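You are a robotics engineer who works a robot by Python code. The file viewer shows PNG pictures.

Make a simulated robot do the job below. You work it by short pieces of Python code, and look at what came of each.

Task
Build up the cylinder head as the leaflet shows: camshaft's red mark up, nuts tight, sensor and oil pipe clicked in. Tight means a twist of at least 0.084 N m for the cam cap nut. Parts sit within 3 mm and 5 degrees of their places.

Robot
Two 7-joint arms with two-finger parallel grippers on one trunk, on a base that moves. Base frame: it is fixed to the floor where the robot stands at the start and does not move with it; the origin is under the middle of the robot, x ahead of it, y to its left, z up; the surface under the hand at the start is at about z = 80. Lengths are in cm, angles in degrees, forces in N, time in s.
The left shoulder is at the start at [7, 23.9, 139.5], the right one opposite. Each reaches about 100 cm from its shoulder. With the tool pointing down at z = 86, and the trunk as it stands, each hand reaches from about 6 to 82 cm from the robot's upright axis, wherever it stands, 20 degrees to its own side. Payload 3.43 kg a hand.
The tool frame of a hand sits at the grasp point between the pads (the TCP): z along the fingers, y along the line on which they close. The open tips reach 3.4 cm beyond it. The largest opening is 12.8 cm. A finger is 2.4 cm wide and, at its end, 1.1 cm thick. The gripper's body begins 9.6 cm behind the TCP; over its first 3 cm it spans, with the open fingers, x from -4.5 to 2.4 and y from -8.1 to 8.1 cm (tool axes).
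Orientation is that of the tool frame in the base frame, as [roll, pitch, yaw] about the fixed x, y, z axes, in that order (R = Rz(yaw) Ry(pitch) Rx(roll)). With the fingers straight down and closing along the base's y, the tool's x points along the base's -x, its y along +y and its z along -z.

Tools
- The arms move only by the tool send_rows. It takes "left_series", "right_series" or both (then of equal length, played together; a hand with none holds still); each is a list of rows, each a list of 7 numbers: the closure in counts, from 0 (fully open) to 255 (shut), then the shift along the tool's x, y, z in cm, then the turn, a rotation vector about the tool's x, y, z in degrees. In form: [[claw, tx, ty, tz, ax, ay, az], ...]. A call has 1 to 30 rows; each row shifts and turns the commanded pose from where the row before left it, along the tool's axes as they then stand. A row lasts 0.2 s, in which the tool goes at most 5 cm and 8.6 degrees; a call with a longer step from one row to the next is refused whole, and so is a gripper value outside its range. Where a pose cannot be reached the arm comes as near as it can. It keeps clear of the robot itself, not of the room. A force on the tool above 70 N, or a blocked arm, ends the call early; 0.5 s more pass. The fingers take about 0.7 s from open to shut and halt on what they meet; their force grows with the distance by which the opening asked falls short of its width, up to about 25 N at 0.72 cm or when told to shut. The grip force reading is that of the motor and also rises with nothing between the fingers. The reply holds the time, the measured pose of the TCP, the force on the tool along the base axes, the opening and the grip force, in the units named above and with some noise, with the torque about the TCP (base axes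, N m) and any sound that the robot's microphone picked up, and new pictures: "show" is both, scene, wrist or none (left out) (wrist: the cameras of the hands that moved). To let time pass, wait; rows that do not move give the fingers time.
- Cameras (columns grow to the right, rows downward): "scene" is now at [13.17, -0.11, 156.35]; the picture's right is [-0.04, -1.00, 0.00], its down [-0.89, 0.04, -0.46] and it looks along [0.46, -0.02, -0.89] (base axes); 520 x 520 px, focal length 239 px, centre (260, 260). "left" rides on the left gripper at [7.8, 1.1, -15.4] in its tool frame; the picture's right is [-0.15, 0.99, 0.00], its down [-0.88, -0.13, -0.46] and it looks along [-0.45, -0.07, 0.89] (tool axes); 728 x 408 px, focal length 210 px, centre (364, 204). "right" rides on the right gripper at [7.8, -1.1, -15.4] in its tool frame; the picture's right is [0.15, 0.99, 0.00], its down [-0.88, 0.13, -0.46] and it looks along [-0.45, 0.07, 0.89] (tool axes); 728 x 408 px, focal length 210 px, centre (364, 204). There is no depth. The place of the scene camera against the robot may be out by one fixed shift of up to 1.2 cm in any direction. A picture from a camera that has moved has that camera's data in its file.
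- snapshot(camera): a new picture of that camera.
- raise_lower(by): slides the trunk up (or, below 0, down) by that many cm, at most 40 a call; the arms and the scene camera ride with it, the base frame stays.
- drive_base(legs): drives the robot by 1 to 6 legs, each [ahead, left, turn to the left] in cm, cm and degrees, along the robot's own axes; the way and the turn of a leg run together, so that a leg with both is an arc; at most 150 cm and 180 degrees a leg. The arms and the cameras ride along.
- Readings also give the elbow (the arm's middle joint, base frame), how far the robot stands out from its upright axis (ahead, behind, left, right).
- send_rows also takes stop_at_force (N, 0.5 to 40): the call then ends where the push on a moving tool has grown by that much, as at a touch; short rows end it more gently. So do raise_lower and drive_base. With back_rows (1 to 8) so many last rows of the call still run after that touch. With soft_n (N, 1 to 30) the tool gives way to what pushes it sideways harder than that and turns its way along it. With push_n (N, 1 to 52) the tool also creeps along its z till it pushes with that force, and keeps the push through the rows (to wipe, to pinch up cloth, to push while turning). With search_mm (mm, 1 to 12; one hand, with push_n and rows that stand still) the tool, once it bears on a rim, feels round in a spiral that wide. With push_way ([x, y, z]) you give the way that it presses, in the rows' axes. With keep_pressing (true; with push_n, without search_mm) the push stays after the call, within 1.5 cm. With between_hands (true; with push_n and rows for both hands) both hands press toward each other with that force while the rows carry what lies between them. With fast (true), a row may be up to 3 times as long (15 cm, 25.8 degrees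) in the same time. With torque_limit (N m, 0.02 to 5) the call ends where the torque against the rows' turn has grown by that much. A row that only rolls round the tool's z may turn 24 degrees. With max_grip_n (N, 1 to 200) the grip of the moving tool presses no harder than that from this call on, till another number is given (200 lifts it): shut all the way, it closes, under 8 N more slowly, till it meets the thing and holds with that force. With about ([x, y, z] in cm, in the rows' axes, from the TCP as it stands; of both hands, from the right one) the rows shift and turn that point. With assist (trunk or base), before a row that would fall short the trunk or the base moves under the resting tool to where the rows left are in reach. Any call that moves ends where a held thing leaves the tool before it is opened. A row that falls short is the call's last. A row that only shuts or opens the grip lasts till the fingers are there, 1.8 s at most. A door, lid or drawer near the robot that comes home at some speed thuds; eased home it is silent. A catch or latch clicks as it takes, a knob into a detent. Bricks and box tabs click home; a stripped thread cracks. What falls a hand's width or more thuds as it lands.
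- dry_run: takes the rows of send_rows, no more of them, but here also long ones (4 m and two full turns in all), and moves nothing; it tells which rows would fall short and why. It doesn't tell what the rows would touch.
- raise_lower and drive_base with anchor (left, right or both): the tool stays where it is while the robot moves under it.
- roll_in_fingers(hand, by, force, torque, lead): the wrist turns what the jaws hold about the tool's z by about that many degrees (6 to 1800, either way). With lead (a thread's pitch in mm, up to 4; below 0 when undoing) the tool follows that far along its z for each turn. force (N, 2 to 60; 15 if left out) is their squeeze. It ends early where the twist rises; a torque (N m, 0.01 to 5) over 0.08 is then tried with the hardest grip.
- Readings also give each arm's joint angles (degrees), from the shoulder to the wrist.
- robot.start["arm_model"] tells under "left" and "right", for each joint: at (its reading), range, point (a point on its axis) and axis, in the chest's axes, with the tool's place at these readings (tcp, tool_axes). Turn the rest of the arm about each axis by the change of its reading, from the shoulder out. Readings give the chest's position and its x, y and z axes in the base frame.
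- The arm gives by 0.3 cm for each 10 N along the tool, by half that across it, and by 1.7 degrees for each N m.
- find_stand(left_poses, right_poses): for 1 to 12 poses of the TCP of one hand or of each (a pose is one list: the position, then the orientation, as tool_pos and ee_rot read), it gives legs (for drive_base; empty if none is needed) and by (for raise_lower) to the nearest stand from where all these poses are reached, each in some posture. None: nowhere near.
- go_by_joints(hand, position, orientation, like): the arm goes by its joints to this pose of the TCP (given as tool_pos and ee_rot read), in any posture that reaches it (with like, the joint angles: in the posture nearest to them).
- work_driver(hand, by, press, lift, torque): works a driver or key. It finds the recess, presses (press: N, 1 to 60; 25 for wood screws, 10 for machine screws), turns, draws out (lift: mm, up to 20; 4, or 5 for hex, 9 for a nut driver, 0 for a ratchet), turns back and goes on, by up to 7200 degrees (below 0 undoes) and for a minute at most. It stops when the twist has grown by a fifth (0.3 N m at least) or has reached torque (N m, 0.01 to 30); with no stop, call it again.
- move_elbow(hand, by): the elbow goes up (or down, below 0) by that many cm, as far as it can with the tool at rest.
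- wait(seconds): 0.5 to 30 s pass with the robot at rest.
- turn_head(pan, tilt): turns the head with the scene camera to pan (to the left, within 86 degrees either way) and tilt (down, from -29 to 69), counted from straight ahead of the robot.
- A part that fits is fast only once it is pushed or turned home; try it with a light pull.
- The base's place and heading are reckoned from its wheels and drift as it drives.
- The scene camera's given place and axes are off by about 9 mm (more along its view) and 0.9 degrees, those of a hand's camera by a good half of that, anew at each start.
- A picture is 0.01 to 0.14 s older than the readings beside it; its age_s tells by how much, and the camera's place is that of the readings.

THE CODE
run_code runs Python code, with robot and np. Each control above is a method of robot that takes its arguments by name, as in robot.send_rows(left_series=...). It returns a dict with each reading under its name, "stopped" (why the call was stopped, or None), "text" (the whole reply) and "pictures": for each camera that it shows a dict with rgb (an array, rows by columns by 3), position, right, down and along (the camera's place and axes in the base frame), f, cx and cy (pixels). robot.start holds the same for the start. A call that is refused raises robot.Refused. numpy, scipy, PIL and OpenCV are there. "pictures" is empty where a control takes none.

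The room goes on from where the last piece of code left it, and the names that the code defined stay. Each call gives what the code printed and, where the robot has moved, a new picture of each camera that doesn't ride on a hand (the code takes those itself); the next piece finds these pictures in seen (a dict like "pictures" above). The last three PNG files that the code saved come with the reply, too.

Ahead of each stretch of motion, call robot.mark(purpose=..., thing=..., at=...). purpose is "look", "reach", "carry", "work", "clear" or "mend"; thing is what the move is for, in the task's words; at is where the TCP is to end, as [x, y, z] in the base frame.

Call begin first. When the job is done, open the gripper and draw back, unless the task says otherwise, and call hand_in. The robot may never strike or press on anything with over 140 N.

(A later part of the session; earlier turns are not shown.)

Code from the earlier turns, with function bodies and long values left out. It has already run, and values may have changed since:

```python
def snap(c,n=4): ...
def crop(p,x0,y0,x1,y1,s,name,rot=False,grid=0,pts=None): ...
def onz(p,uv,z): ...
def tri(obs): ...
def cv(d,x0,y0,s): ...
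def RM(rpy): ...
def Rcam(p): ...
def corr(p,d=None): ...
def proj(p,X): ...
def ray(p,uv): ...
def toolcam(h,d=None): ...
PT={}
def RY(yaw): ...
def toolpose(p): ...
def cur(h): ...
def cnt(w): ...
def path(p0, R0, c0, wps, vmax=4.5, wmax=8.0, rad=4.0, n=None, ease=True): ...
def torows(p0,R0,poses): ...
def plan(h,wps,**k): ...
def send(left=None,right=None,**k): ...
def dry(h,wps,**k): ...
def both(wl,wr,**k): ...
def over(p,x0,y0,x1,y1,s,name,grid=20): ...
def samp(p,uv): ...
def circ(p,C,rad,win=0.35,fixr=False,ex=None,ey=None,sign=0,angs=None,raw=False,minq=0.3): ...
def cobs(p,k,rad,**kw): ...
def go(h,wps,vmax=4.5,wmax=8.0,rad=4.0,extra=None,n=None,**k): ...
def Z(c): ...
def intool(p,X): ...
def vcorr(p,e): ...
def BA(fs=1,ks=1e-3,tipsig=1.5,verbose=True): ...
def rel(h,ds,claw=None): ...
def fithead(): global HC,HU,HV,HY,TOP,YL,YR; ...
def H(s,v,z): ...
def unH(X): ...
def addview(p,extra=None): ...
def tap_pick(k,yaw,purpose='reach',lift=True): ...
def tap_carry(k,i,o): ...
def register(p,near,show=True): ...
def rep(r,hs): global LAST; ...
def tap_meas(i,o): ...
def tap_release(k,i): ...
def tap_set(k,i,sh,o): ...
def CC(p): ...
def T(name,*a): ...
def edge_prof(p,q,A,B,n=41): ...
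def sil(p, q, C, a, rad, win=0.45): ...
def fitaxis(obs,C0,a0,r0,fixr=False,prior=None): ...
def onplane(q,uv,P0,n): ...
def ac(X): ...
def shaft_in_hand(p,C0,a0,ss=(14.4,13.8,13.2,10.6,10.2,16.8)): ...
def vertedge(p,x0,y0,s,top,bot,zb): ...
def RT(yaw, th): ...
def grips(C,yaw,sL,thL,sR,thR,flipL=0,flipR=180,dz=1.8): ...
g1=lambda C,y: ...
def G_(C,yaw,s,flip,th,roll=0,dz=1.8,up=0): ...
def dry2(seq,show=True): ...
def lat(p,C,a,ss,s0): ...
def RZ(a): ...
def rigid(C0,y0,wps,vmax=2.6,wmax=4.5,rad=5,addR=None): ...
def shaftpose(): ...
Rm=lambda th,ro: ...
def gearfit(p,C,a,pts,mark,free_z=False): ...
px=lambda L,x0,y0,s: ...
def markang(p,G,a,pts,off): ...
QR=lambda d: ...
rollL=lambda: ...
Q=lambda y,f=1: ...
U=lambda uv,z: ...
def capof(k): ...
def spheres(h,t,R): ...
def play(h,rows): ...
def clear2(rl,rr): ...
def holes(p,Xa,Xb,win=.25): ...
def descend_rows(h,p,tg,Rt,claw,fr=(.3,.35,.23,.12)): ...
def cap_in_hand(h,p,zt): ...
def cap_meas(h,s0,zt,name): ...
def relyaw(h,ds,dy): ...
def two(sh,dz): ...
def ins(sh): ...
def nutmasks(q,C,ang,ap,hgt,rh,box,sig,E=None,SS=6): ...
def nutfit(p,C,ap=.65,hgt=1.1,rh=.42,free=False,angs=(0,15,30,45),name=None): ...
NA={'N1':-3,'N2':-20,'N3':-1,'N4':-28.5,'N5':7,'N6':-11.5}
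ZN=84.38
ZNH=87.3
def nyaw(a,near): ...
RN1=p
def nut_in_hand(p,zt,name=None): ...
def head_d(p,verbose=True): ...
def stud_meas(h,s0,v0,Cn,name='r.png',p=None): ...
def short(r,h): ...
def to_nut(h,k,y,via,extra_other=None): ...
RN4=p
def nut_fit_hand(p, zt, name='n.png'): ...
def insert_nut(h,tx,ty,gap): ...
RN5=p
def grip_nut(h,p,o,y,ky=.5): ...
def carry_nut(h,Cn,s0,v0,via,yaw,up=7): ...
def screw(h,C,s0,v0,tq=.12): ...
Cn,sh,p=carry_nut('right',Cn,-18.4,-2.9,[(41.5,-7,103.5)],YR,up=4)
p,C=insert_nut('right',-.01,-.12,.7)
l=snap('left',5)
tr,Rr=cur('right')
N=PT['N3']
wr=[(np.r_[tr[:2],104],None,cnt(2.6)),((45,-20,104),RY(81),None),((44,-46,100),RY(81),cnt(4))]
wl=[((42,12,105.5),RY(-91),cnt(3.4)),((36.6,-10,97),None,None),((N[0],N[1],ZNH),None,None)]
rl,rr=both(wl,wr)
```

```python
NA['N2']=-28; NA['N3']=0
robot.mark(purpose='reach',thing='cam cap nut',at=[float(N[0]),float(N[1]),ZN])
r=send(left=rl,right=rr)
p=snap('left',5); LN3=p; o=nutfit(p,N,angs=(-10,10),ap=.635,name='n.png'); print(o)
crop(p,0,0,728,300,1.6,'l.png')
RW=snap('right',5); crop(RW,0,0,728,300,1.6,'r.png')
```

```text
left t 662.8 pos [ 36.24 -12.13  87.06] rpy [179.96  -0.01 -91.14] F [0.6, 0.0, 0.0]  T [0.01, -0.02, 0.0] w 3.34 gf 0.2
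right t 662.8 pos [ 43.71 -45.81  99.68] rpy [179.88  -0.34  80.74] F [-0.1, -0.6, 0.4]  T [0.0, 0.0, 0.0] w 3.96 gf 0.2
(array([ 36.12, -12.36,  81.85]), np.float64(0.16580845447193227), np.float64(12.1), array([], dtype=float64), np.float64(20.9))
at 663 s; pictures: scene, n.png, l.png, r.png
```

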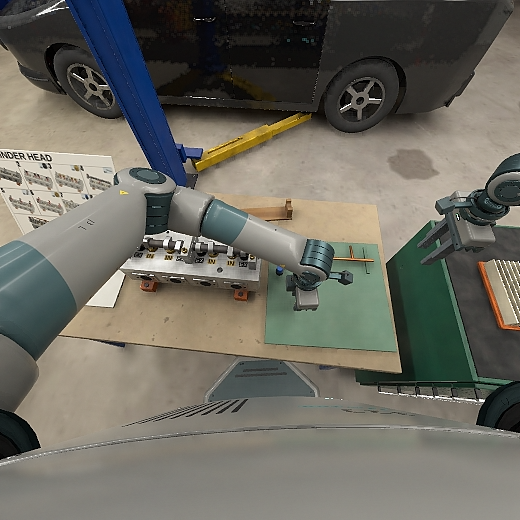

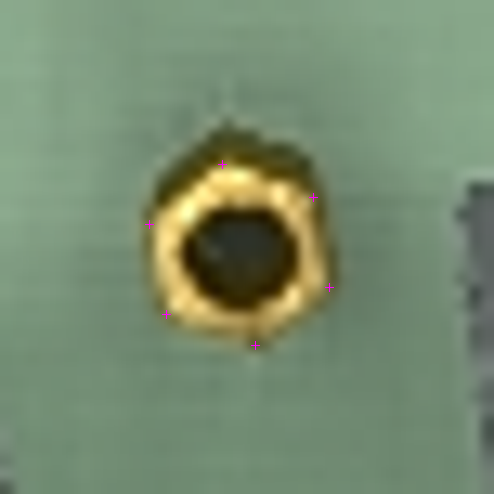

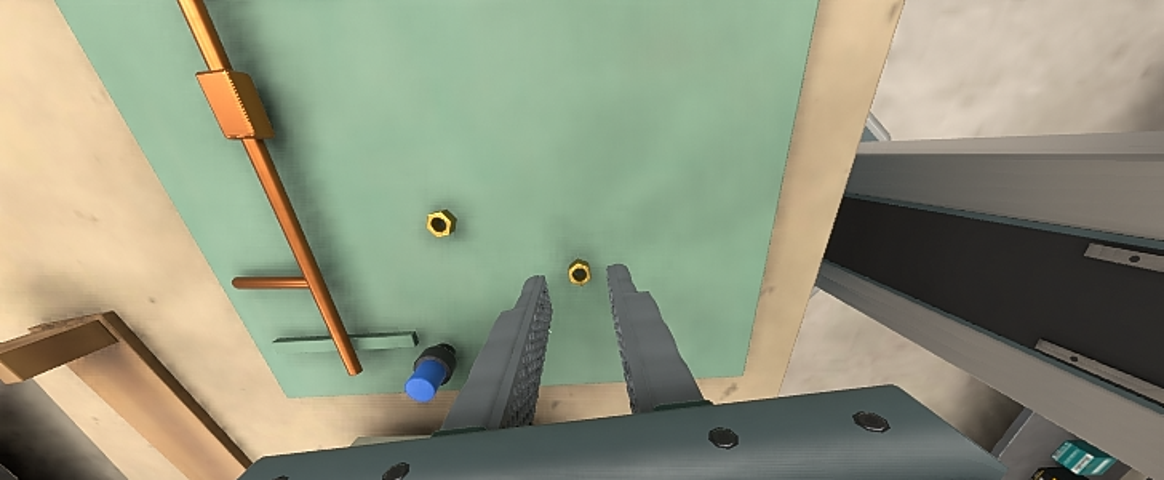

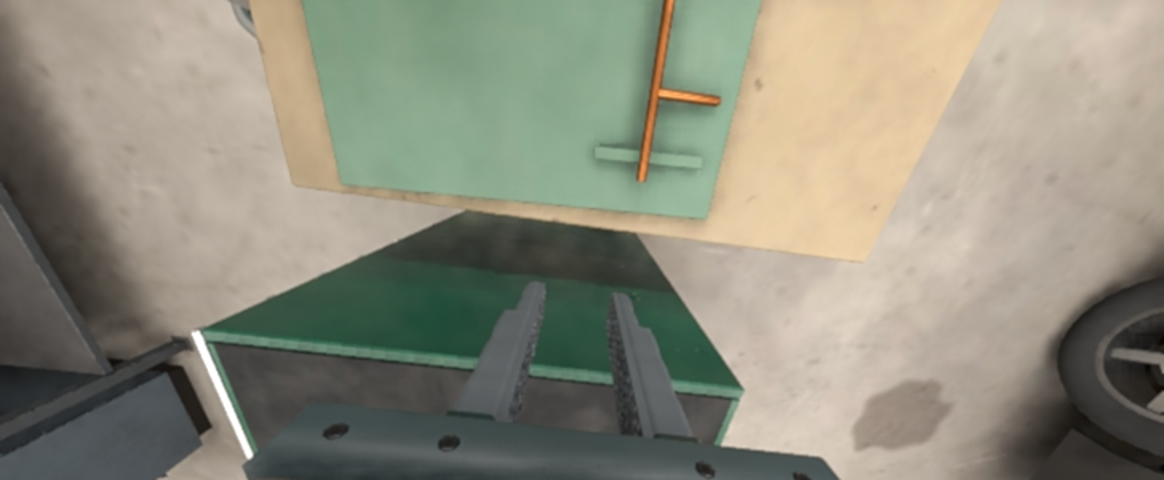

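```python
def nut_fit_hand(p,zt,name='n.png'):
    q=toolcam(p['cam']); C=circ({**p,**q},[0.05,0,zt],.41,sign=1,win=.25,raw=True)
    A=np.radians(np.arange(0,360,60)); V=np.stack([np.cos(A),np.sin(A),0*A],1)*.74; u,v=np.round(proj(q,np.array([0,0,2.5]))).astype(int)
    crop(p,u-22,v-25,u+23,v+20,20,name,pts=list(proj(q,C[0]+V))+list(proj(q,C[0]+V+[0,0,1.1])[[0,1,5]])+[proj(q,C[0])])
    return C
Cn=grip_nut('left',p,o,-91,ky=.8)
Cn,sh,p=carry_nut('left',Cn,18.4,2.9,[(39,-4,104),(48,20,105)],-90,up=8)
```

```text
left t 663.9 pos [ 36.23 -12.35  84.45] rpy [179.9    0.05 -90.11] F [0.1, 0.3, -0.5]  T [0.03, 0.02, 0.01] w 2.28 gf 0.1
(array([-0.15,  0.05,  2.57]), np.float64(0.44469713286069595), 0.00956660505902543, 72)
left t 664.6 pos [ 36.14 -12.32  84.47] rpy [-179.74    0.05  -89.62] F [-0.5, -0.8, -0.2]  T [0.01, 0.01, 0.01] w 1.24 gf 24.8
(array([-0.16,  0.01,  2.57]), np.float64(0.4431124411448129), 0.011084897890362794, 71)
every row is in reach 16
left t 668.8 pos [ 56.23  36.03 102.87] rpy [179.91   0.2  -90.08] F [0.0, -0.3, 0.1]  T [0.02, 0.0, -0.02] w 1.24 gf 25.5
(array([-0.16,  0.  ,  2.57]), np.float64(0.4437946559446186), 0.012474937366802746, 66)
   PL [-0.03 -0.01] 0.45 72 True
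shift [-0.13 -0.01 -0.64] n 1 tool [0.01 0.13 0.64]
at 669 s; pictures: scene, n.png, r.png
```

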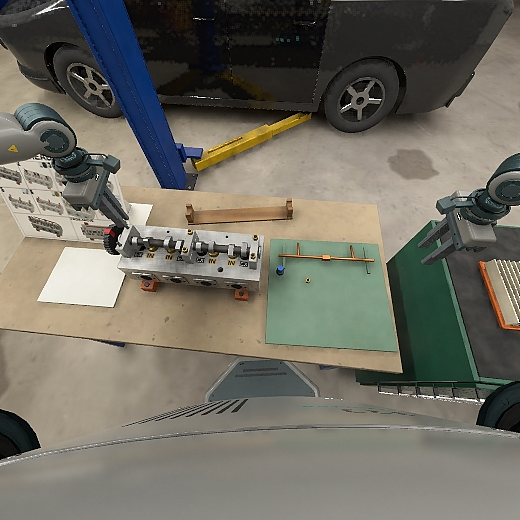

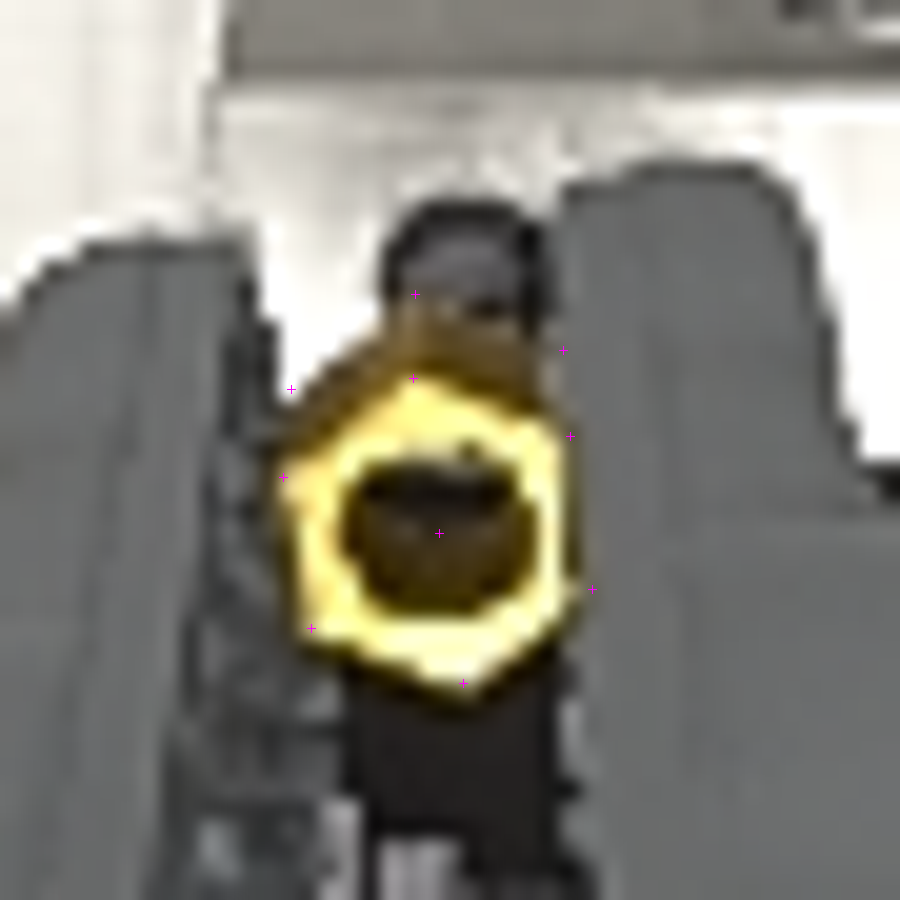

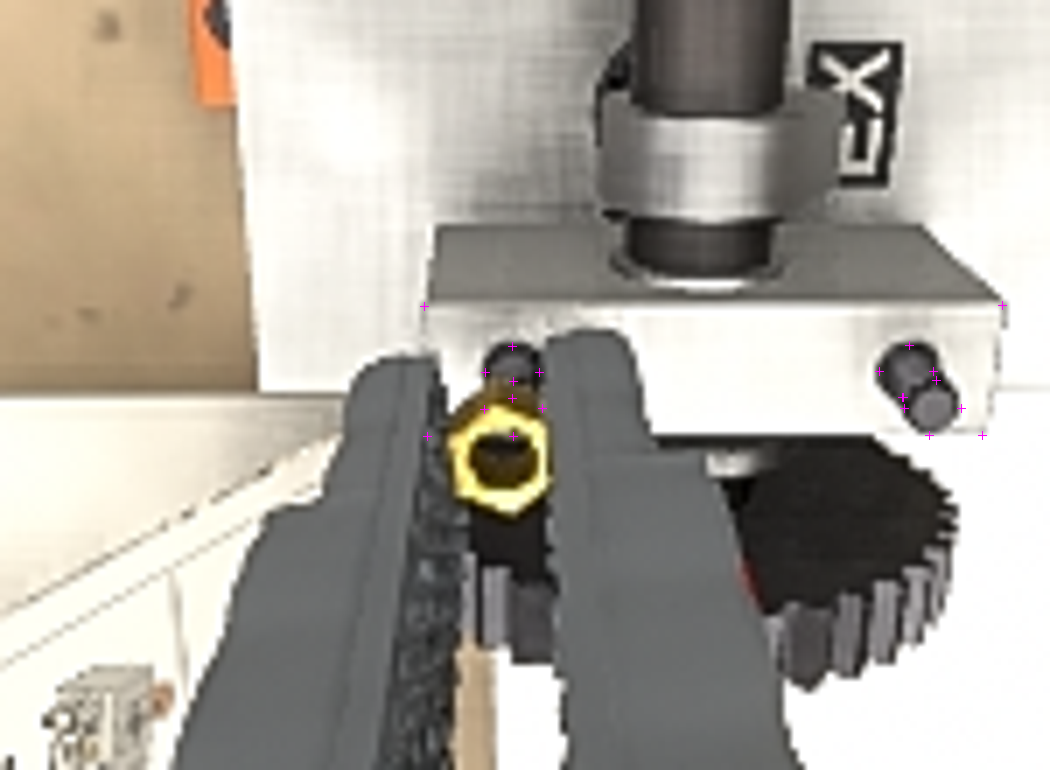

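```python
crop(l,280,90,380,150,10,'l.png',grid=10)
for uv in [(321.3,113.8),(322.5,131)]: print(unH(onz(corr(l),uv,99.3)))
# finger outline in the tool frame (left camera, edge at tool x=+1.2)
q=toolcam('left')
for uv in [(290+630/7,120+345/7),(290+640/7,120+400/7),(290+650/7,120+450/7),(290+705/7,120+460/7),(290+545/7,120+338/7),(290+555/7,120+520/7)]:
    print(np.round(onplane(q,uv,np.array([1.2,0,0]),np.array([1.,0,0])),2))
```

```text
[21.05 -0.27 99.3 ]
[22.58 -0.01 99.3 ]
[1.2  1.76 2.29]
[1.2  1.72 0.4 ]
[ 1.2   1.71 -1.04]
[ 1.2   2.21 -1.49]
[1.2  0.74 3.04]
[ 1.2   0.7  -2.39]
at 669 s; pictures: l.png
```

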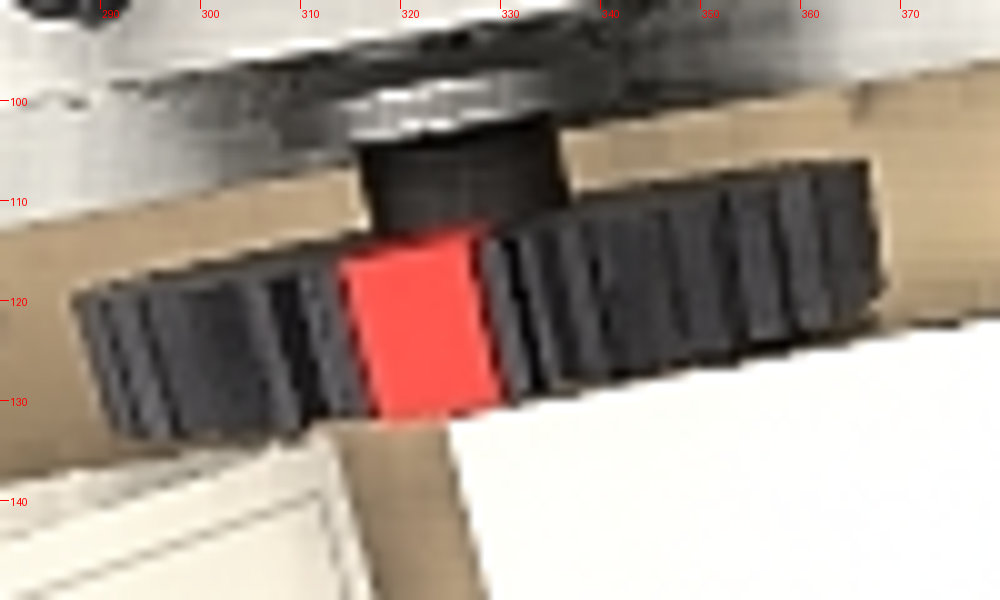

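```python
p,C=insert_nut('left',.03,.14,.62)
assert abs(C[0][2]-Cn[2])<.22
p=screw('left',C,18.4,2.9)
crop(p,240,60,480,260,5,'r.png')
```

```text
left t 670.8 pos [ 56.11  36.01 101.99] rpy [179.96   0.17 -90.09] F [0.6, 1.4, -0.9]  T [0.06, 0.0, -0.02] w 1.24 gf 24.5
  stopped: stopped in row 7 (left hand): the force on the tool changed by as much as was asked; the commanded pose now lies on the row's line, as far along as the tool got ["stopped in row 7 (left hand): the force on the tool changed by as much as was asked; the commanded pose now lies on the row's line, as far along as the tool got"]
z 101.99282815753938
(array([ 0.1 , -0.1 ,  3.33]), np.float64(0.4999278467112177), 0.07619661733888375, 31)
Traceback (most recent call last):
  File "code118", line 2, in <module>
    assert abs(C[0][2]-Cn[2])<.22
           ^^^^^^^^^^^^^^^^^^^^^^
AssertionError
at 671 s; pictures: scene, n.png
```

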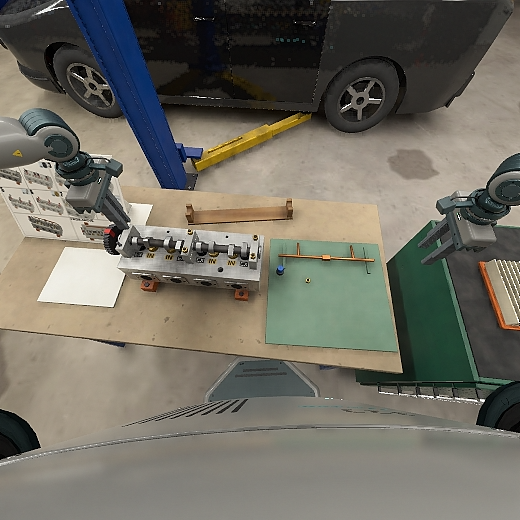

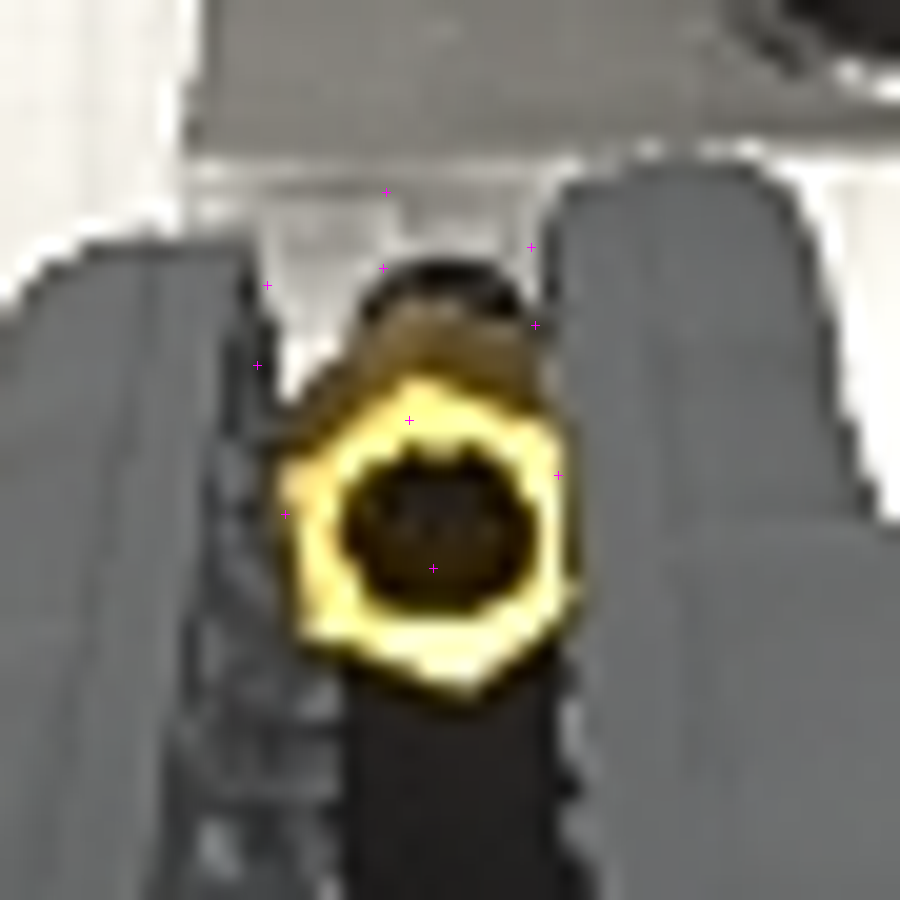

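```python
sh,p=stud_meas('left',18.4,2.9,Cn,p=p); print(nut_fit_hand(p,2.57))
r=robot.wait(seconds=0.6); print(r['left_mean force'] if 'left_mean force' in r else r['text'])
```

```text
PL [ 0.   -0.01] 0.44 68 True
shift [0.01 0.01 0.23] n 1 tool [-0.01 -0.01 -0.23]
(array([-0.16,  0.  ,  2.57]), np.float64(0.442313064222561), 0.010580653589664563, 69)
[0.69, 1.15, 0.34]
at 671 s; pictures: scene, r.png, n.png
```

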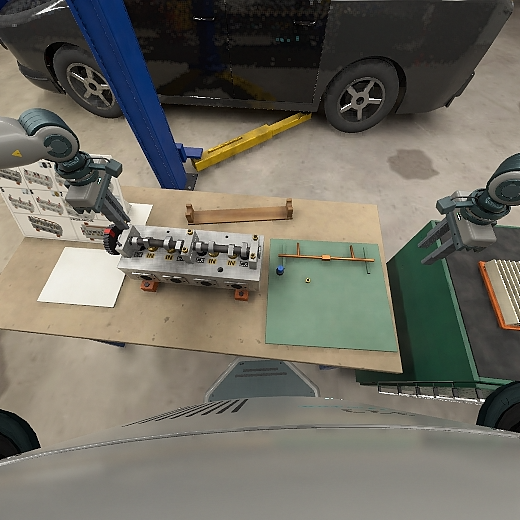

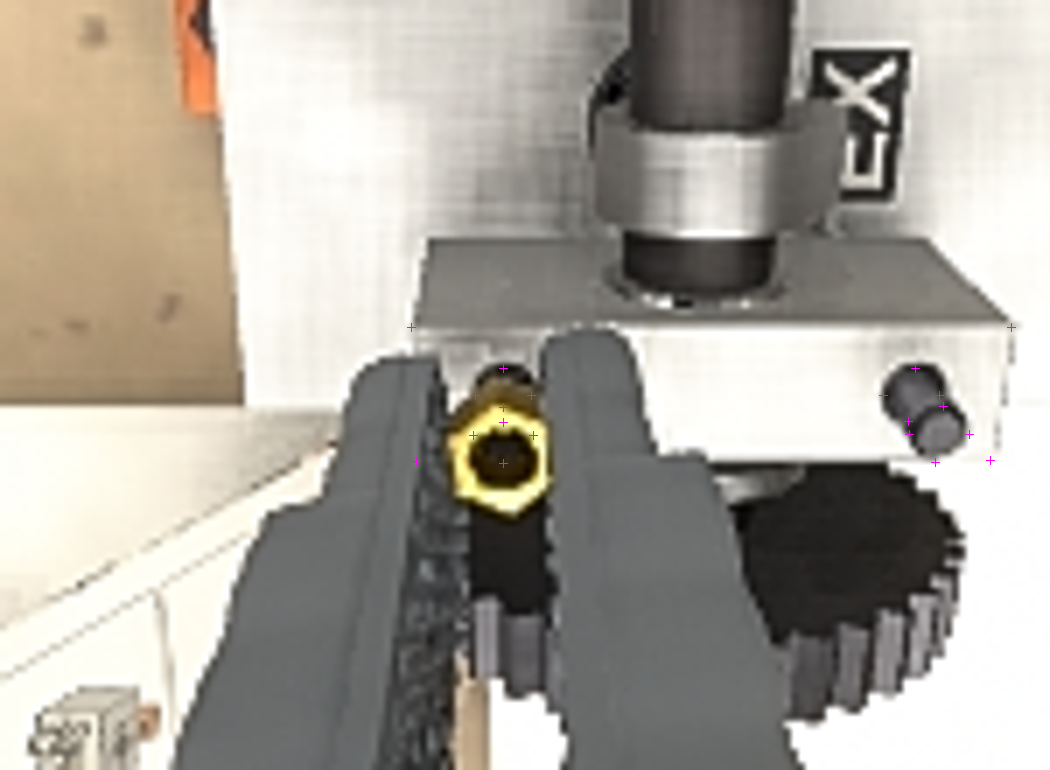

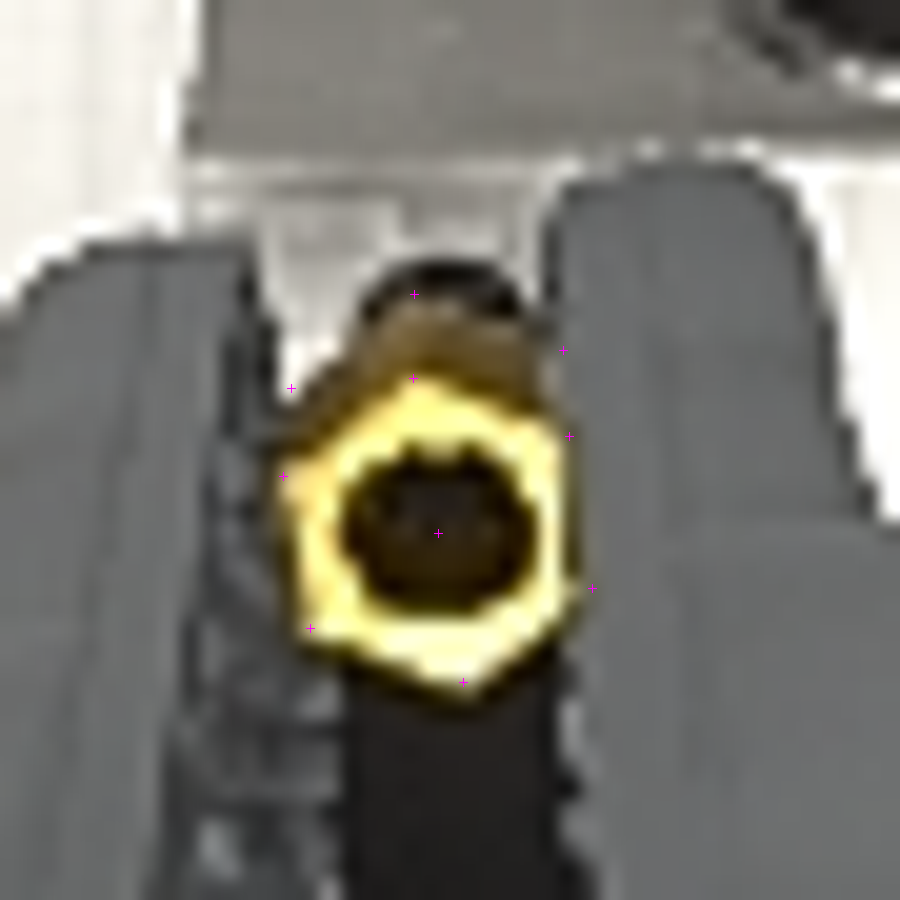

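```python
r=send(left=rel('left',[(.025,.045,-.05),(0,0,-.15),(0,0,-.15),(0,0,-.15)]+[(0,0,-.1)]*6),stop_at_force=5)
p=snap('left',5); t,R=toolpose(p); C=nut_fit_hand(p,2.55); print(t,C)
```

```text
left t 673.6 pos [ 56.02  36.22 101.11] rpy [179.88   0.26 -90.02] F [0.5, 0.7, 0.9]  T [0.05, 0.0, 0.0] w 1.24 gf 25.2
[ 56.02  36.22 101.11] (array([-0.15,  0.01,  2.55]), np.float64(0.4428454152614169), 0.008535377578656717, 72)
at 674 s; pictures: scene, n.png
```

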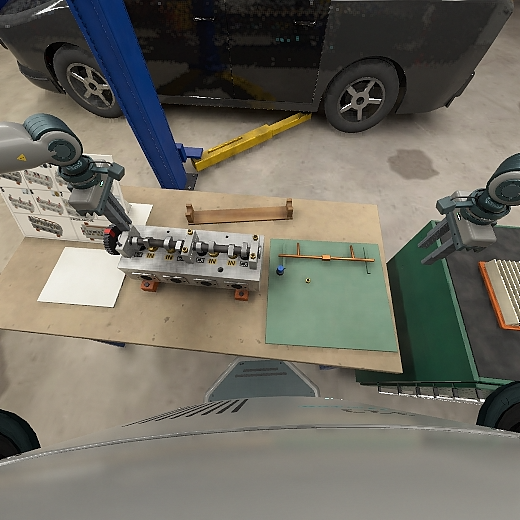

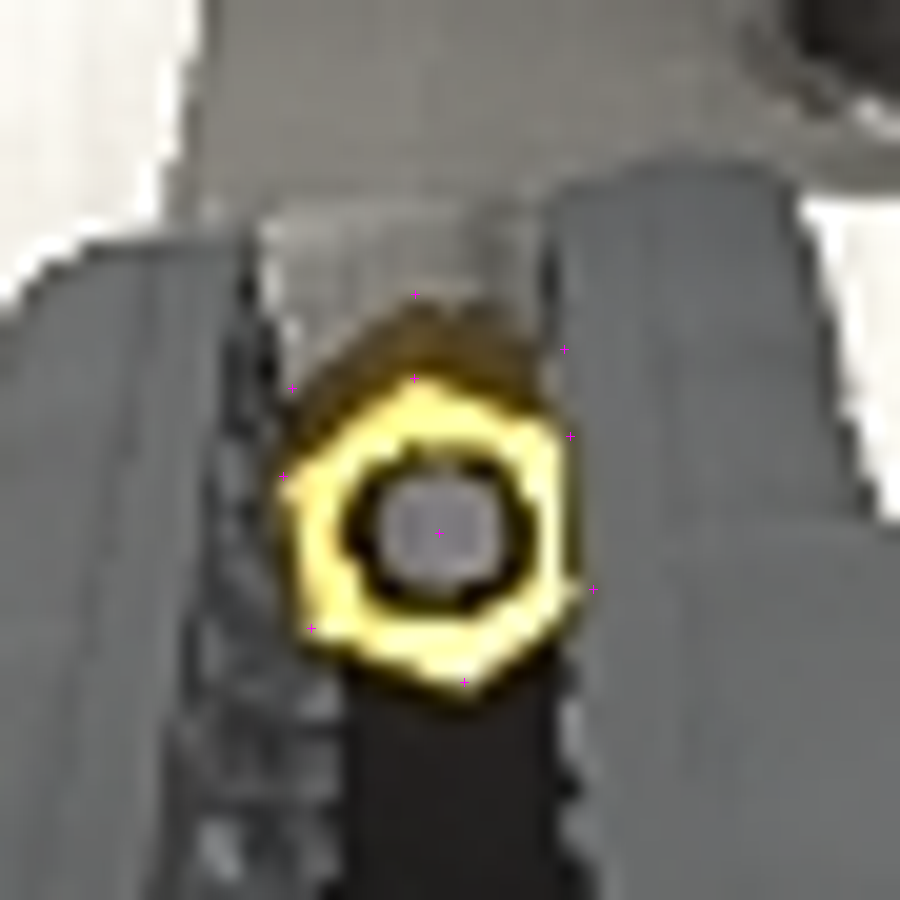

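```python
p=screw('left',C,18.4,2.9)
crop(p,240,60,480,260,5,'r.png')
```

```text
left t 674.6 pos [ 56.09  36.11 101.07] rpy [179.82   0.21 -90.12] F [0.3, 0.6, -0.1]  T [-0.02, -0.02, 0.04] w 2.11 gf 0.2
['t: 737.5', 'fingers rolled: 1080.0', 'strokes: 8'] [56.01, 36.2, 100.6] [179.6, 0.9, -89.4] 2.14 [0.3, 0.4, 0.8] [55.8, 55.4, -65.4, 104.7, -109.6, 91.1, -44.3]
['t: 800.5', 'fingers rolled: 476.0', 'strokes: 10', 'stopped: the twist at the wrist rose to the torque asked for'] [56.0, 36.22, 100.55] [-179.9, 1.3, -45.2] 2.14 [0.6, 0.1, -0.4] [50.9, 53.6, -58.0, 104.3, -111.9, 95.4, -1.8]
[ 56.12  36.09 100.55] (array([-0.05, -0.02,  2.39]), np.float64(0.46428813996202484), 0.016529600352005458, 71)
at 801 s; pictures: scene, n.png, r.png
```

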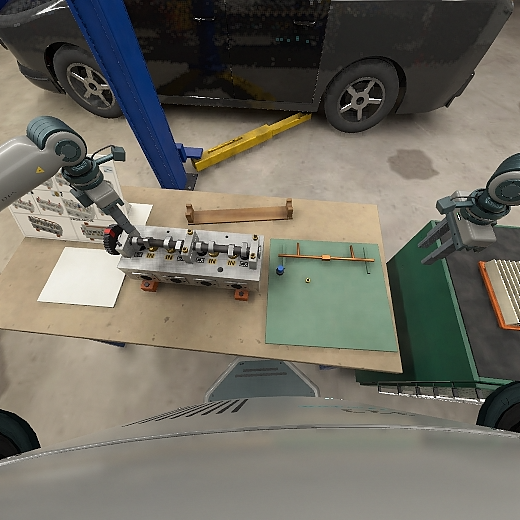

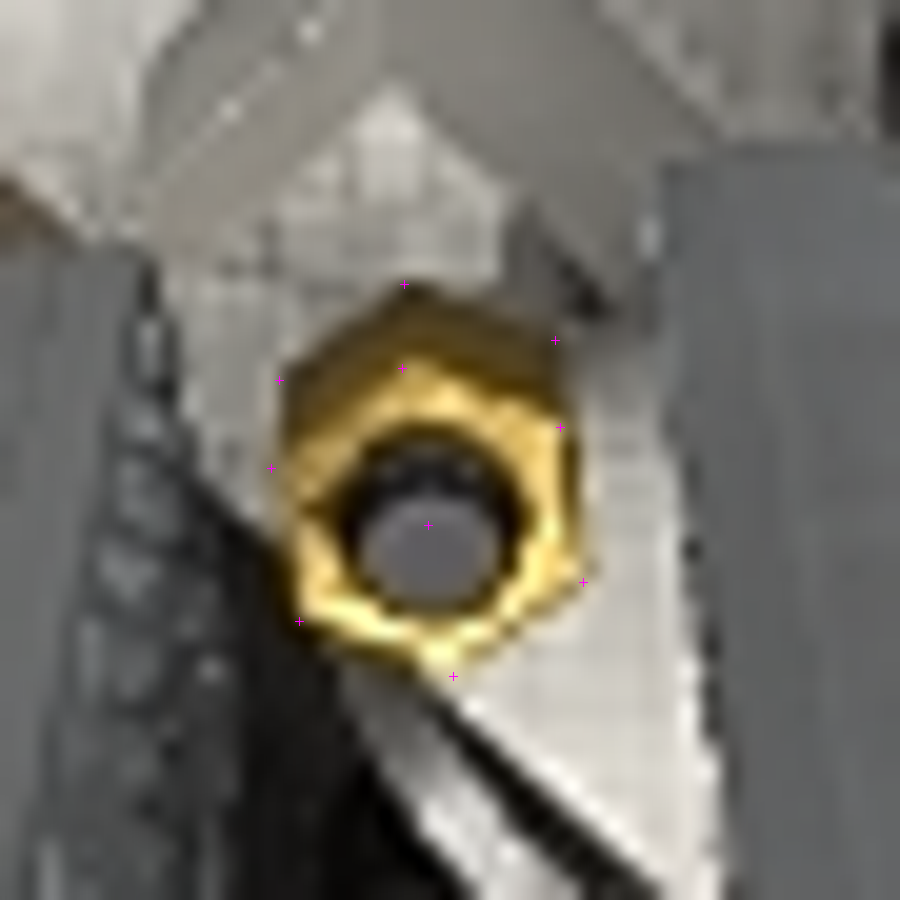

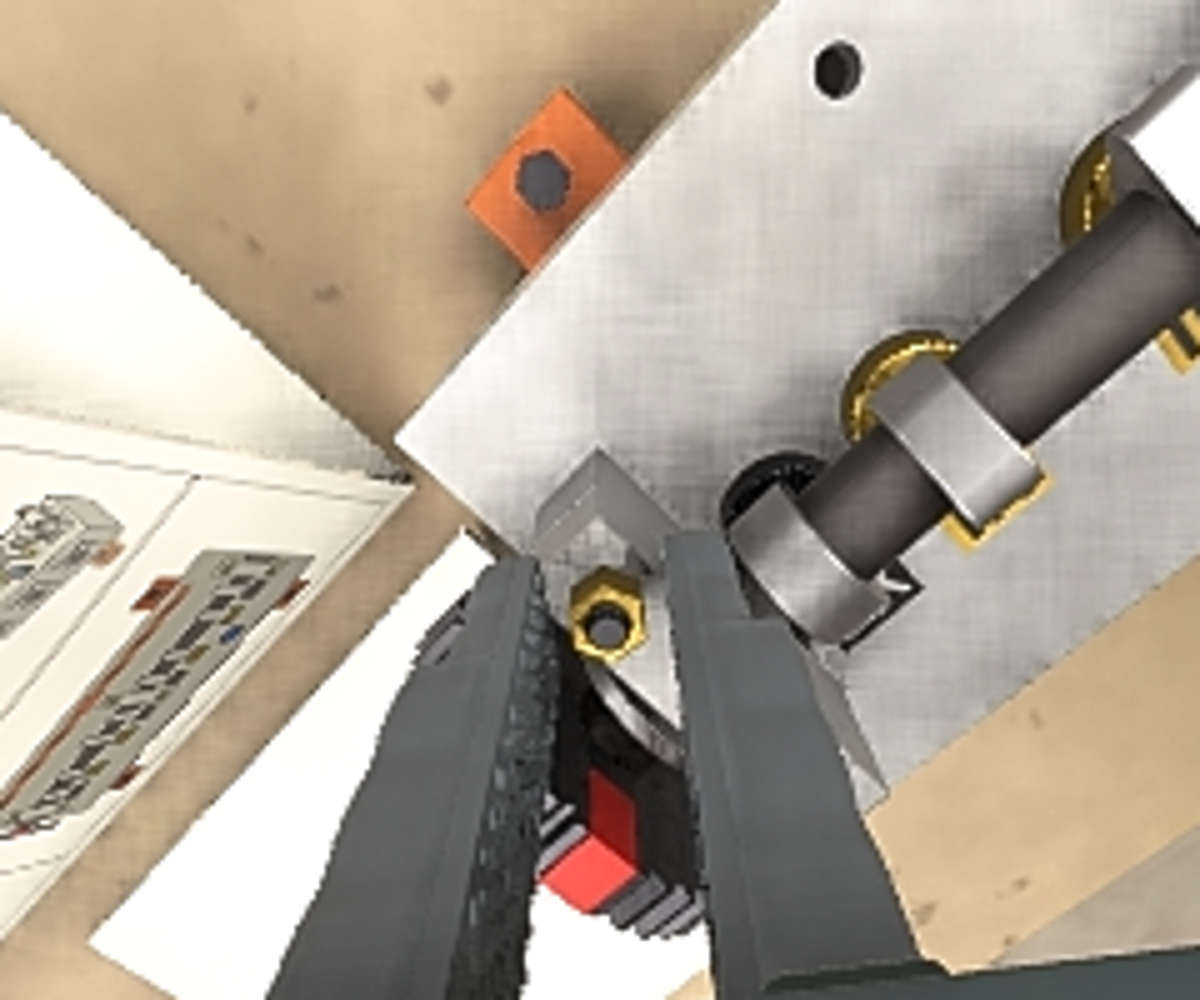

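```python
d,n=head_d(p)
for uv in [(240+588/5,60+836/5),(240+638/5,60+874/5),(240+592/5,60+913/5)]: print(unH(onz(corr(p),uv,99.3)-d))
LF1=p
```

```text
PL [-0.03 -0.08] 0.45 72 True
[21.33  0.55 99.3 ]
[21.29 -0.72 99.3 ]
[22.56 -0.75 99.3 ]
at 801 s; pictures: none, as the robot has not moved
```

```python
PT['N2']=np.array([43.66,-16.6,81.85])
p,o=to_nut('left','N2',-58,[(46,-4,104.5),(43.9,-15,94)])
LN2=p; crop(p,0,0,728,300,1.6,'l.png')
```

```text
every row is in reach 17
left t 804.6 pos [ 43.65 -16.53  87.31] rpy [-179.9    -0.09  -57.87] F [1.1, 1.3, 0.1]  T [-0.07, -0.03, -0.02] w 3.34 gf 0.1
(array([ 43.55, -16.51,  81.85]), np.float64(-28.676808455808324), np.float64(10.5), array([], dtype=float64), np.float64(21.2))
at 805 s; pictures: scene, n.png, l.png
```

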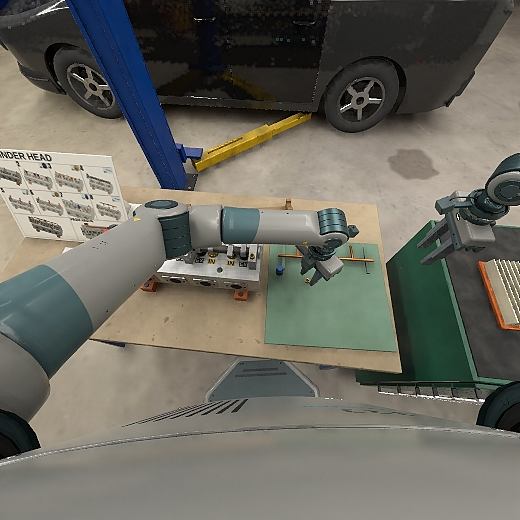

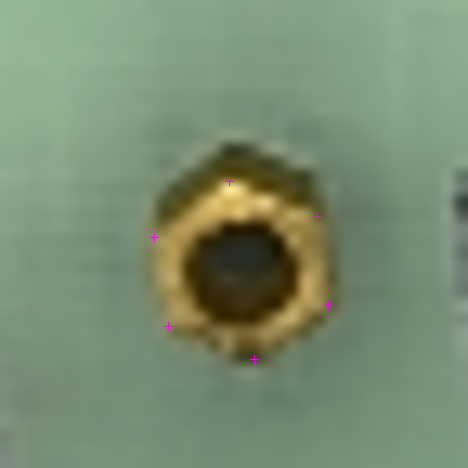

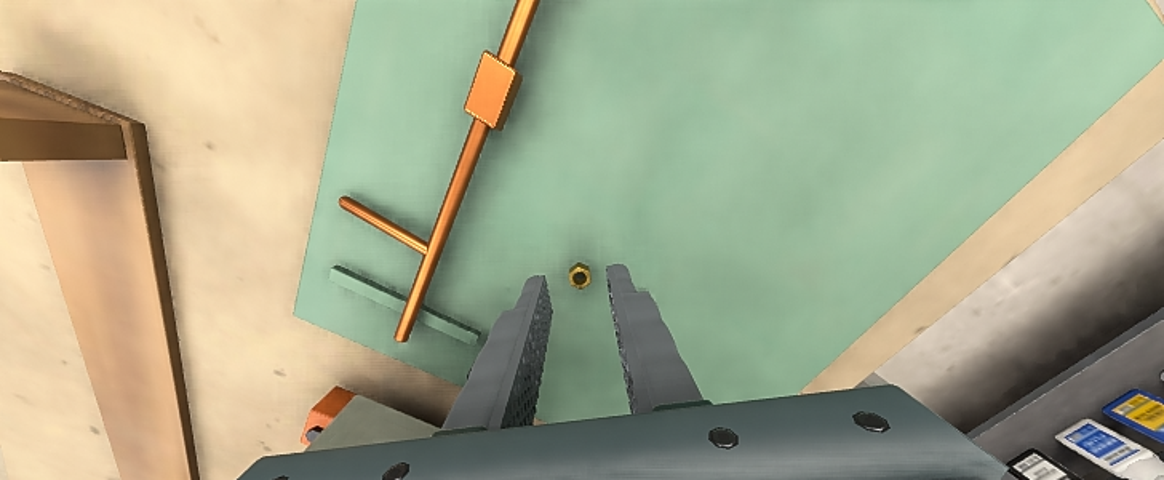

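```python
Cn=grip_nut('left',p,o,-58,ky=.8)
LN2g=snap('left',4)
crop(LN3,235,200,305,265,14,'l.png',grid=10)
crop(LN3,110,30,190,100,12,'r.png',grid=10)
crop(LN2,275,20,345,95,12,'n.png',grid=10)
```

```text
left t 806.5 pos [ 43.65 -16.57  84.37] rpy [-179.83    0.05  -58.9 ] F [0.1, -0.3, 0.5]  T [0.01, 0.0, -0.06] w 2.34 gf 0.1
(array([0.04, 0.06, 2.53]), np.float64(0.4391792339563464), 0.009788582081293573, 72)
left t 807.2 pos [ 43.66 -16.54  84.36] rpy [-179.85    0.14  -58.89] F [0.0, -0.4, 0.8]  T [0.02, 0.03, 0.0] w 1.21 gf 24.6
(array([0.05, 0.01, 2.53]), np.float64(0.43241580572367916), 0.015411104917683716, 58)
at 807 s; pictures: scene, l.png, r.png, n.png
```

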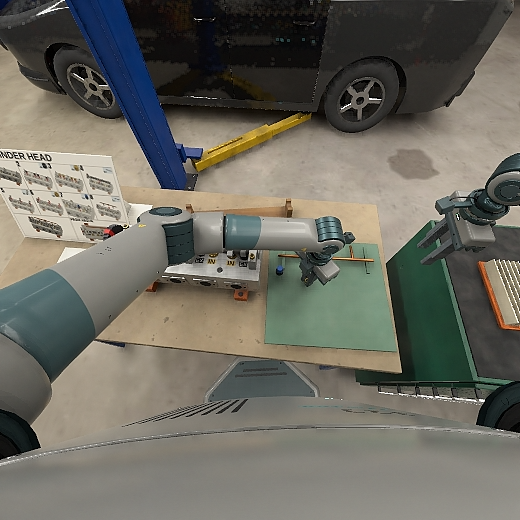

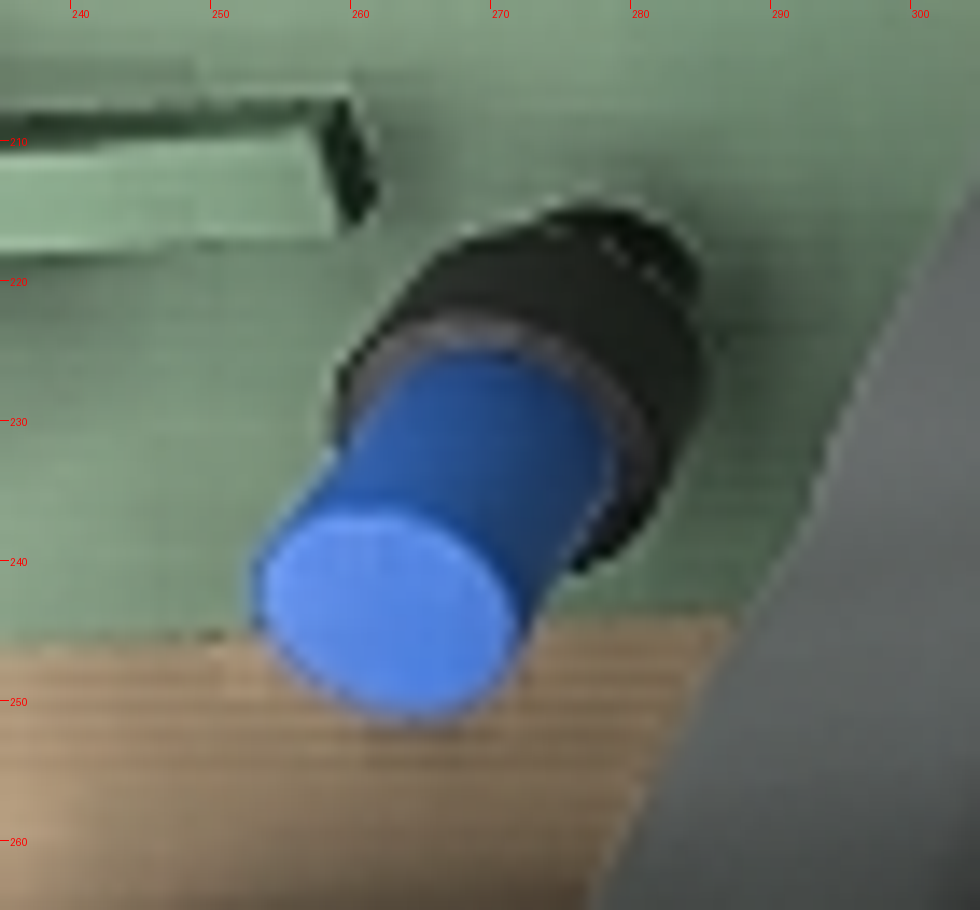

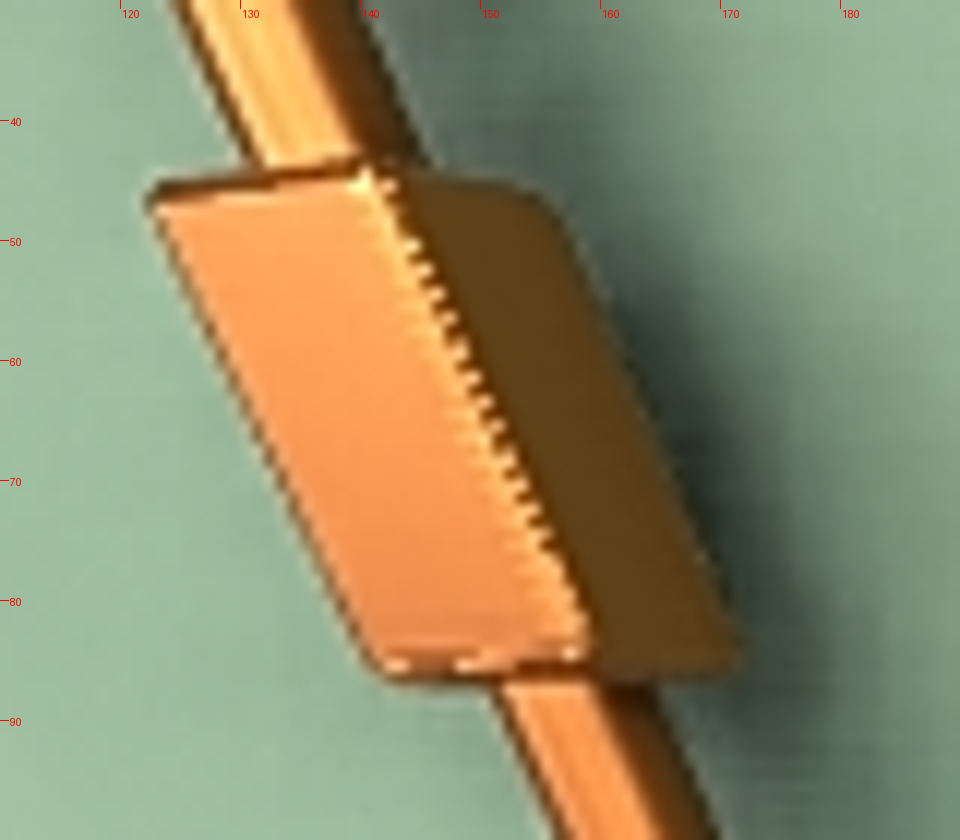

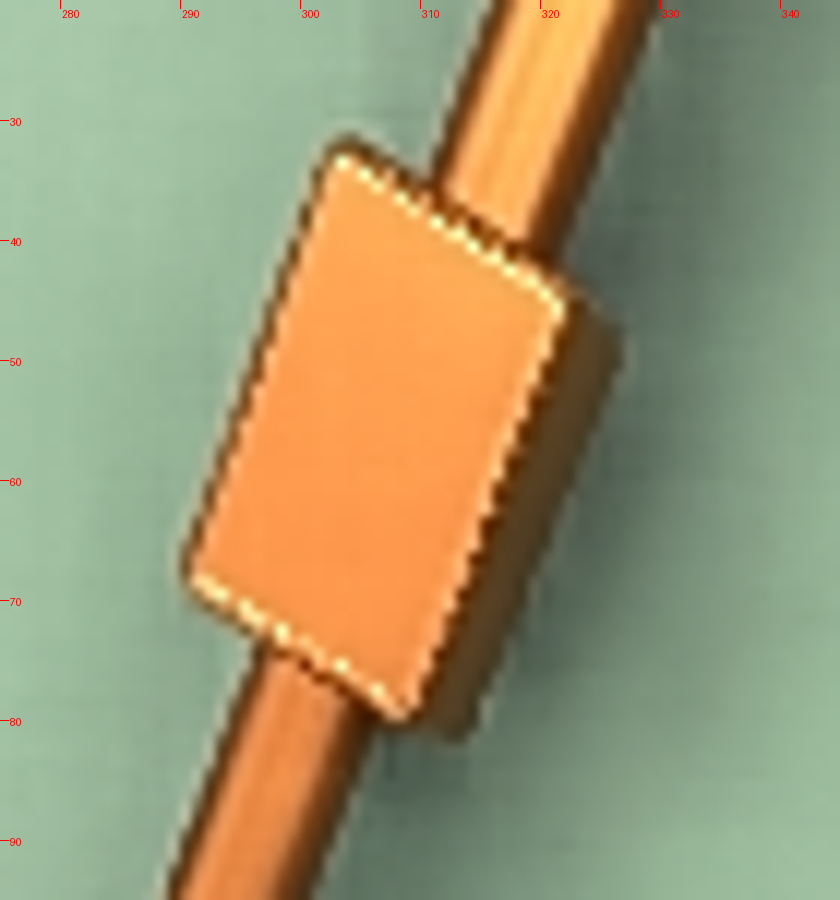

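```python
a=(LN3,110,30,12); b=(LN2,275,20,12)
BK={k:T(k,(a,u),(b,v)) for k,u,v in [('A',(143,192),(335,128)),('B',(378,160),(580,288)),('C',(598,668),(410,730)),('D',(378,685),(178,588)),('E',(550,195),(627,333)),('F',(747,672),(465,746))]}
for i,j in ['AB','DC','AD','BC','BE','CF']: d=BK[i]-BK[j]; print(i,j,d,np.linalg.norm(d).round(2))
q=corr(LN3); C=circ(LN3,PT['SE'],1.0,win=.3); print(C, circ(RN1,PT['SE'],.95,win=.2))
c=C[0]; A=np.arange(0,6.28,.4)
pts=[]
for z,rd in [(85.34,1.0),(83.5,1.0),(83.5,1.3),(82.1,1.3),(80.73,.8)]: pts+=[proj(q,np.array([c[0]+rd*np.cos(x),c[1]+rd*np.sin(x),z])) for x in A]
crop(LN3,235,200,305,265,14,'l.png',pts=pts)
```

```text
A [ 52.08 -25.15  82.44] [ 0.23  0.81  0.4  -0.62]
B [ 50.41 -24.99  82.62] [ 0.26  0.98  0.49 -0.71]
C [ 50.66 -22.28  82.73] [ 0.14  0.92  0.51 -0.68]
D [ 52.32 -22.45  82.53] [ 0.18  1.13  0.63 -0.86]
E [ 50.27 -24.98  81.58] [ 0.18  0.74  0.37 -0.53]
F [ 50.52 -22.28  81.66] [ 0.09  0.67  0.37 -0.49]
A B [ 1.67 -0.16 -0.18] 1.69
D C [ 1.66 -0.17 -0.19] 1.68
A D [-0.24 -2.7  -0.09] 2.71
B C [-0.25 -2.71 -0.1 ] 2.73
B E [ 0.14 -0.01  1.05] 1.06
C F [0.14 0.   1.06] 1.07
(array([46.78, -7.91, 85.34]), np.float64(0.8575149311912956), 0.01622628174536478, 67) (array([46.97, -7.82, 85.34]), np.float64(0.8937997735293159), 0.005350454419876638, 72)
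at 807 s; pictures: l.png
```

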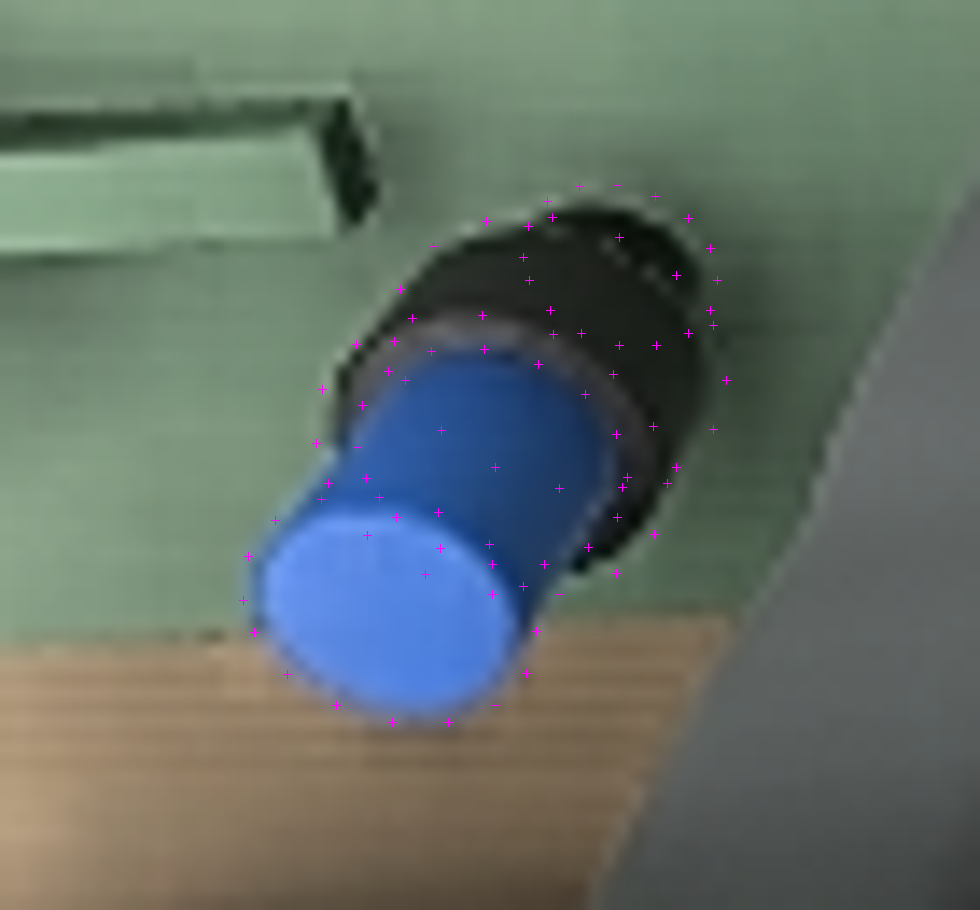

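```python
Cn,sh,p=carry_nut('left',Cn,18.4,-2.9,[(44.5,-7,104.5),(48,20,105)],-75,up=8)
```

```text
every row is in reach 17
left t 811.9 pos [ 50.03  36.91 102.67] rpy [-179.81   -0.02  -74.93] F [1.0, 0.5, 0.1]  T [0.04, 0.0, 0.01] w 1.21 gf 24.6
(array([0.07, 0.  , 2.53]), np.float64(0.44884270864722653), 0.017223827202750147, 65)
   PL [ 0.01 -0.05] 0.45 72 True
shift [ 0.33  0.19 -0.49] n 1 tool [-0.09 -0.36  0.49]
at 812 s; pictures: scene, n.png, r.png
```

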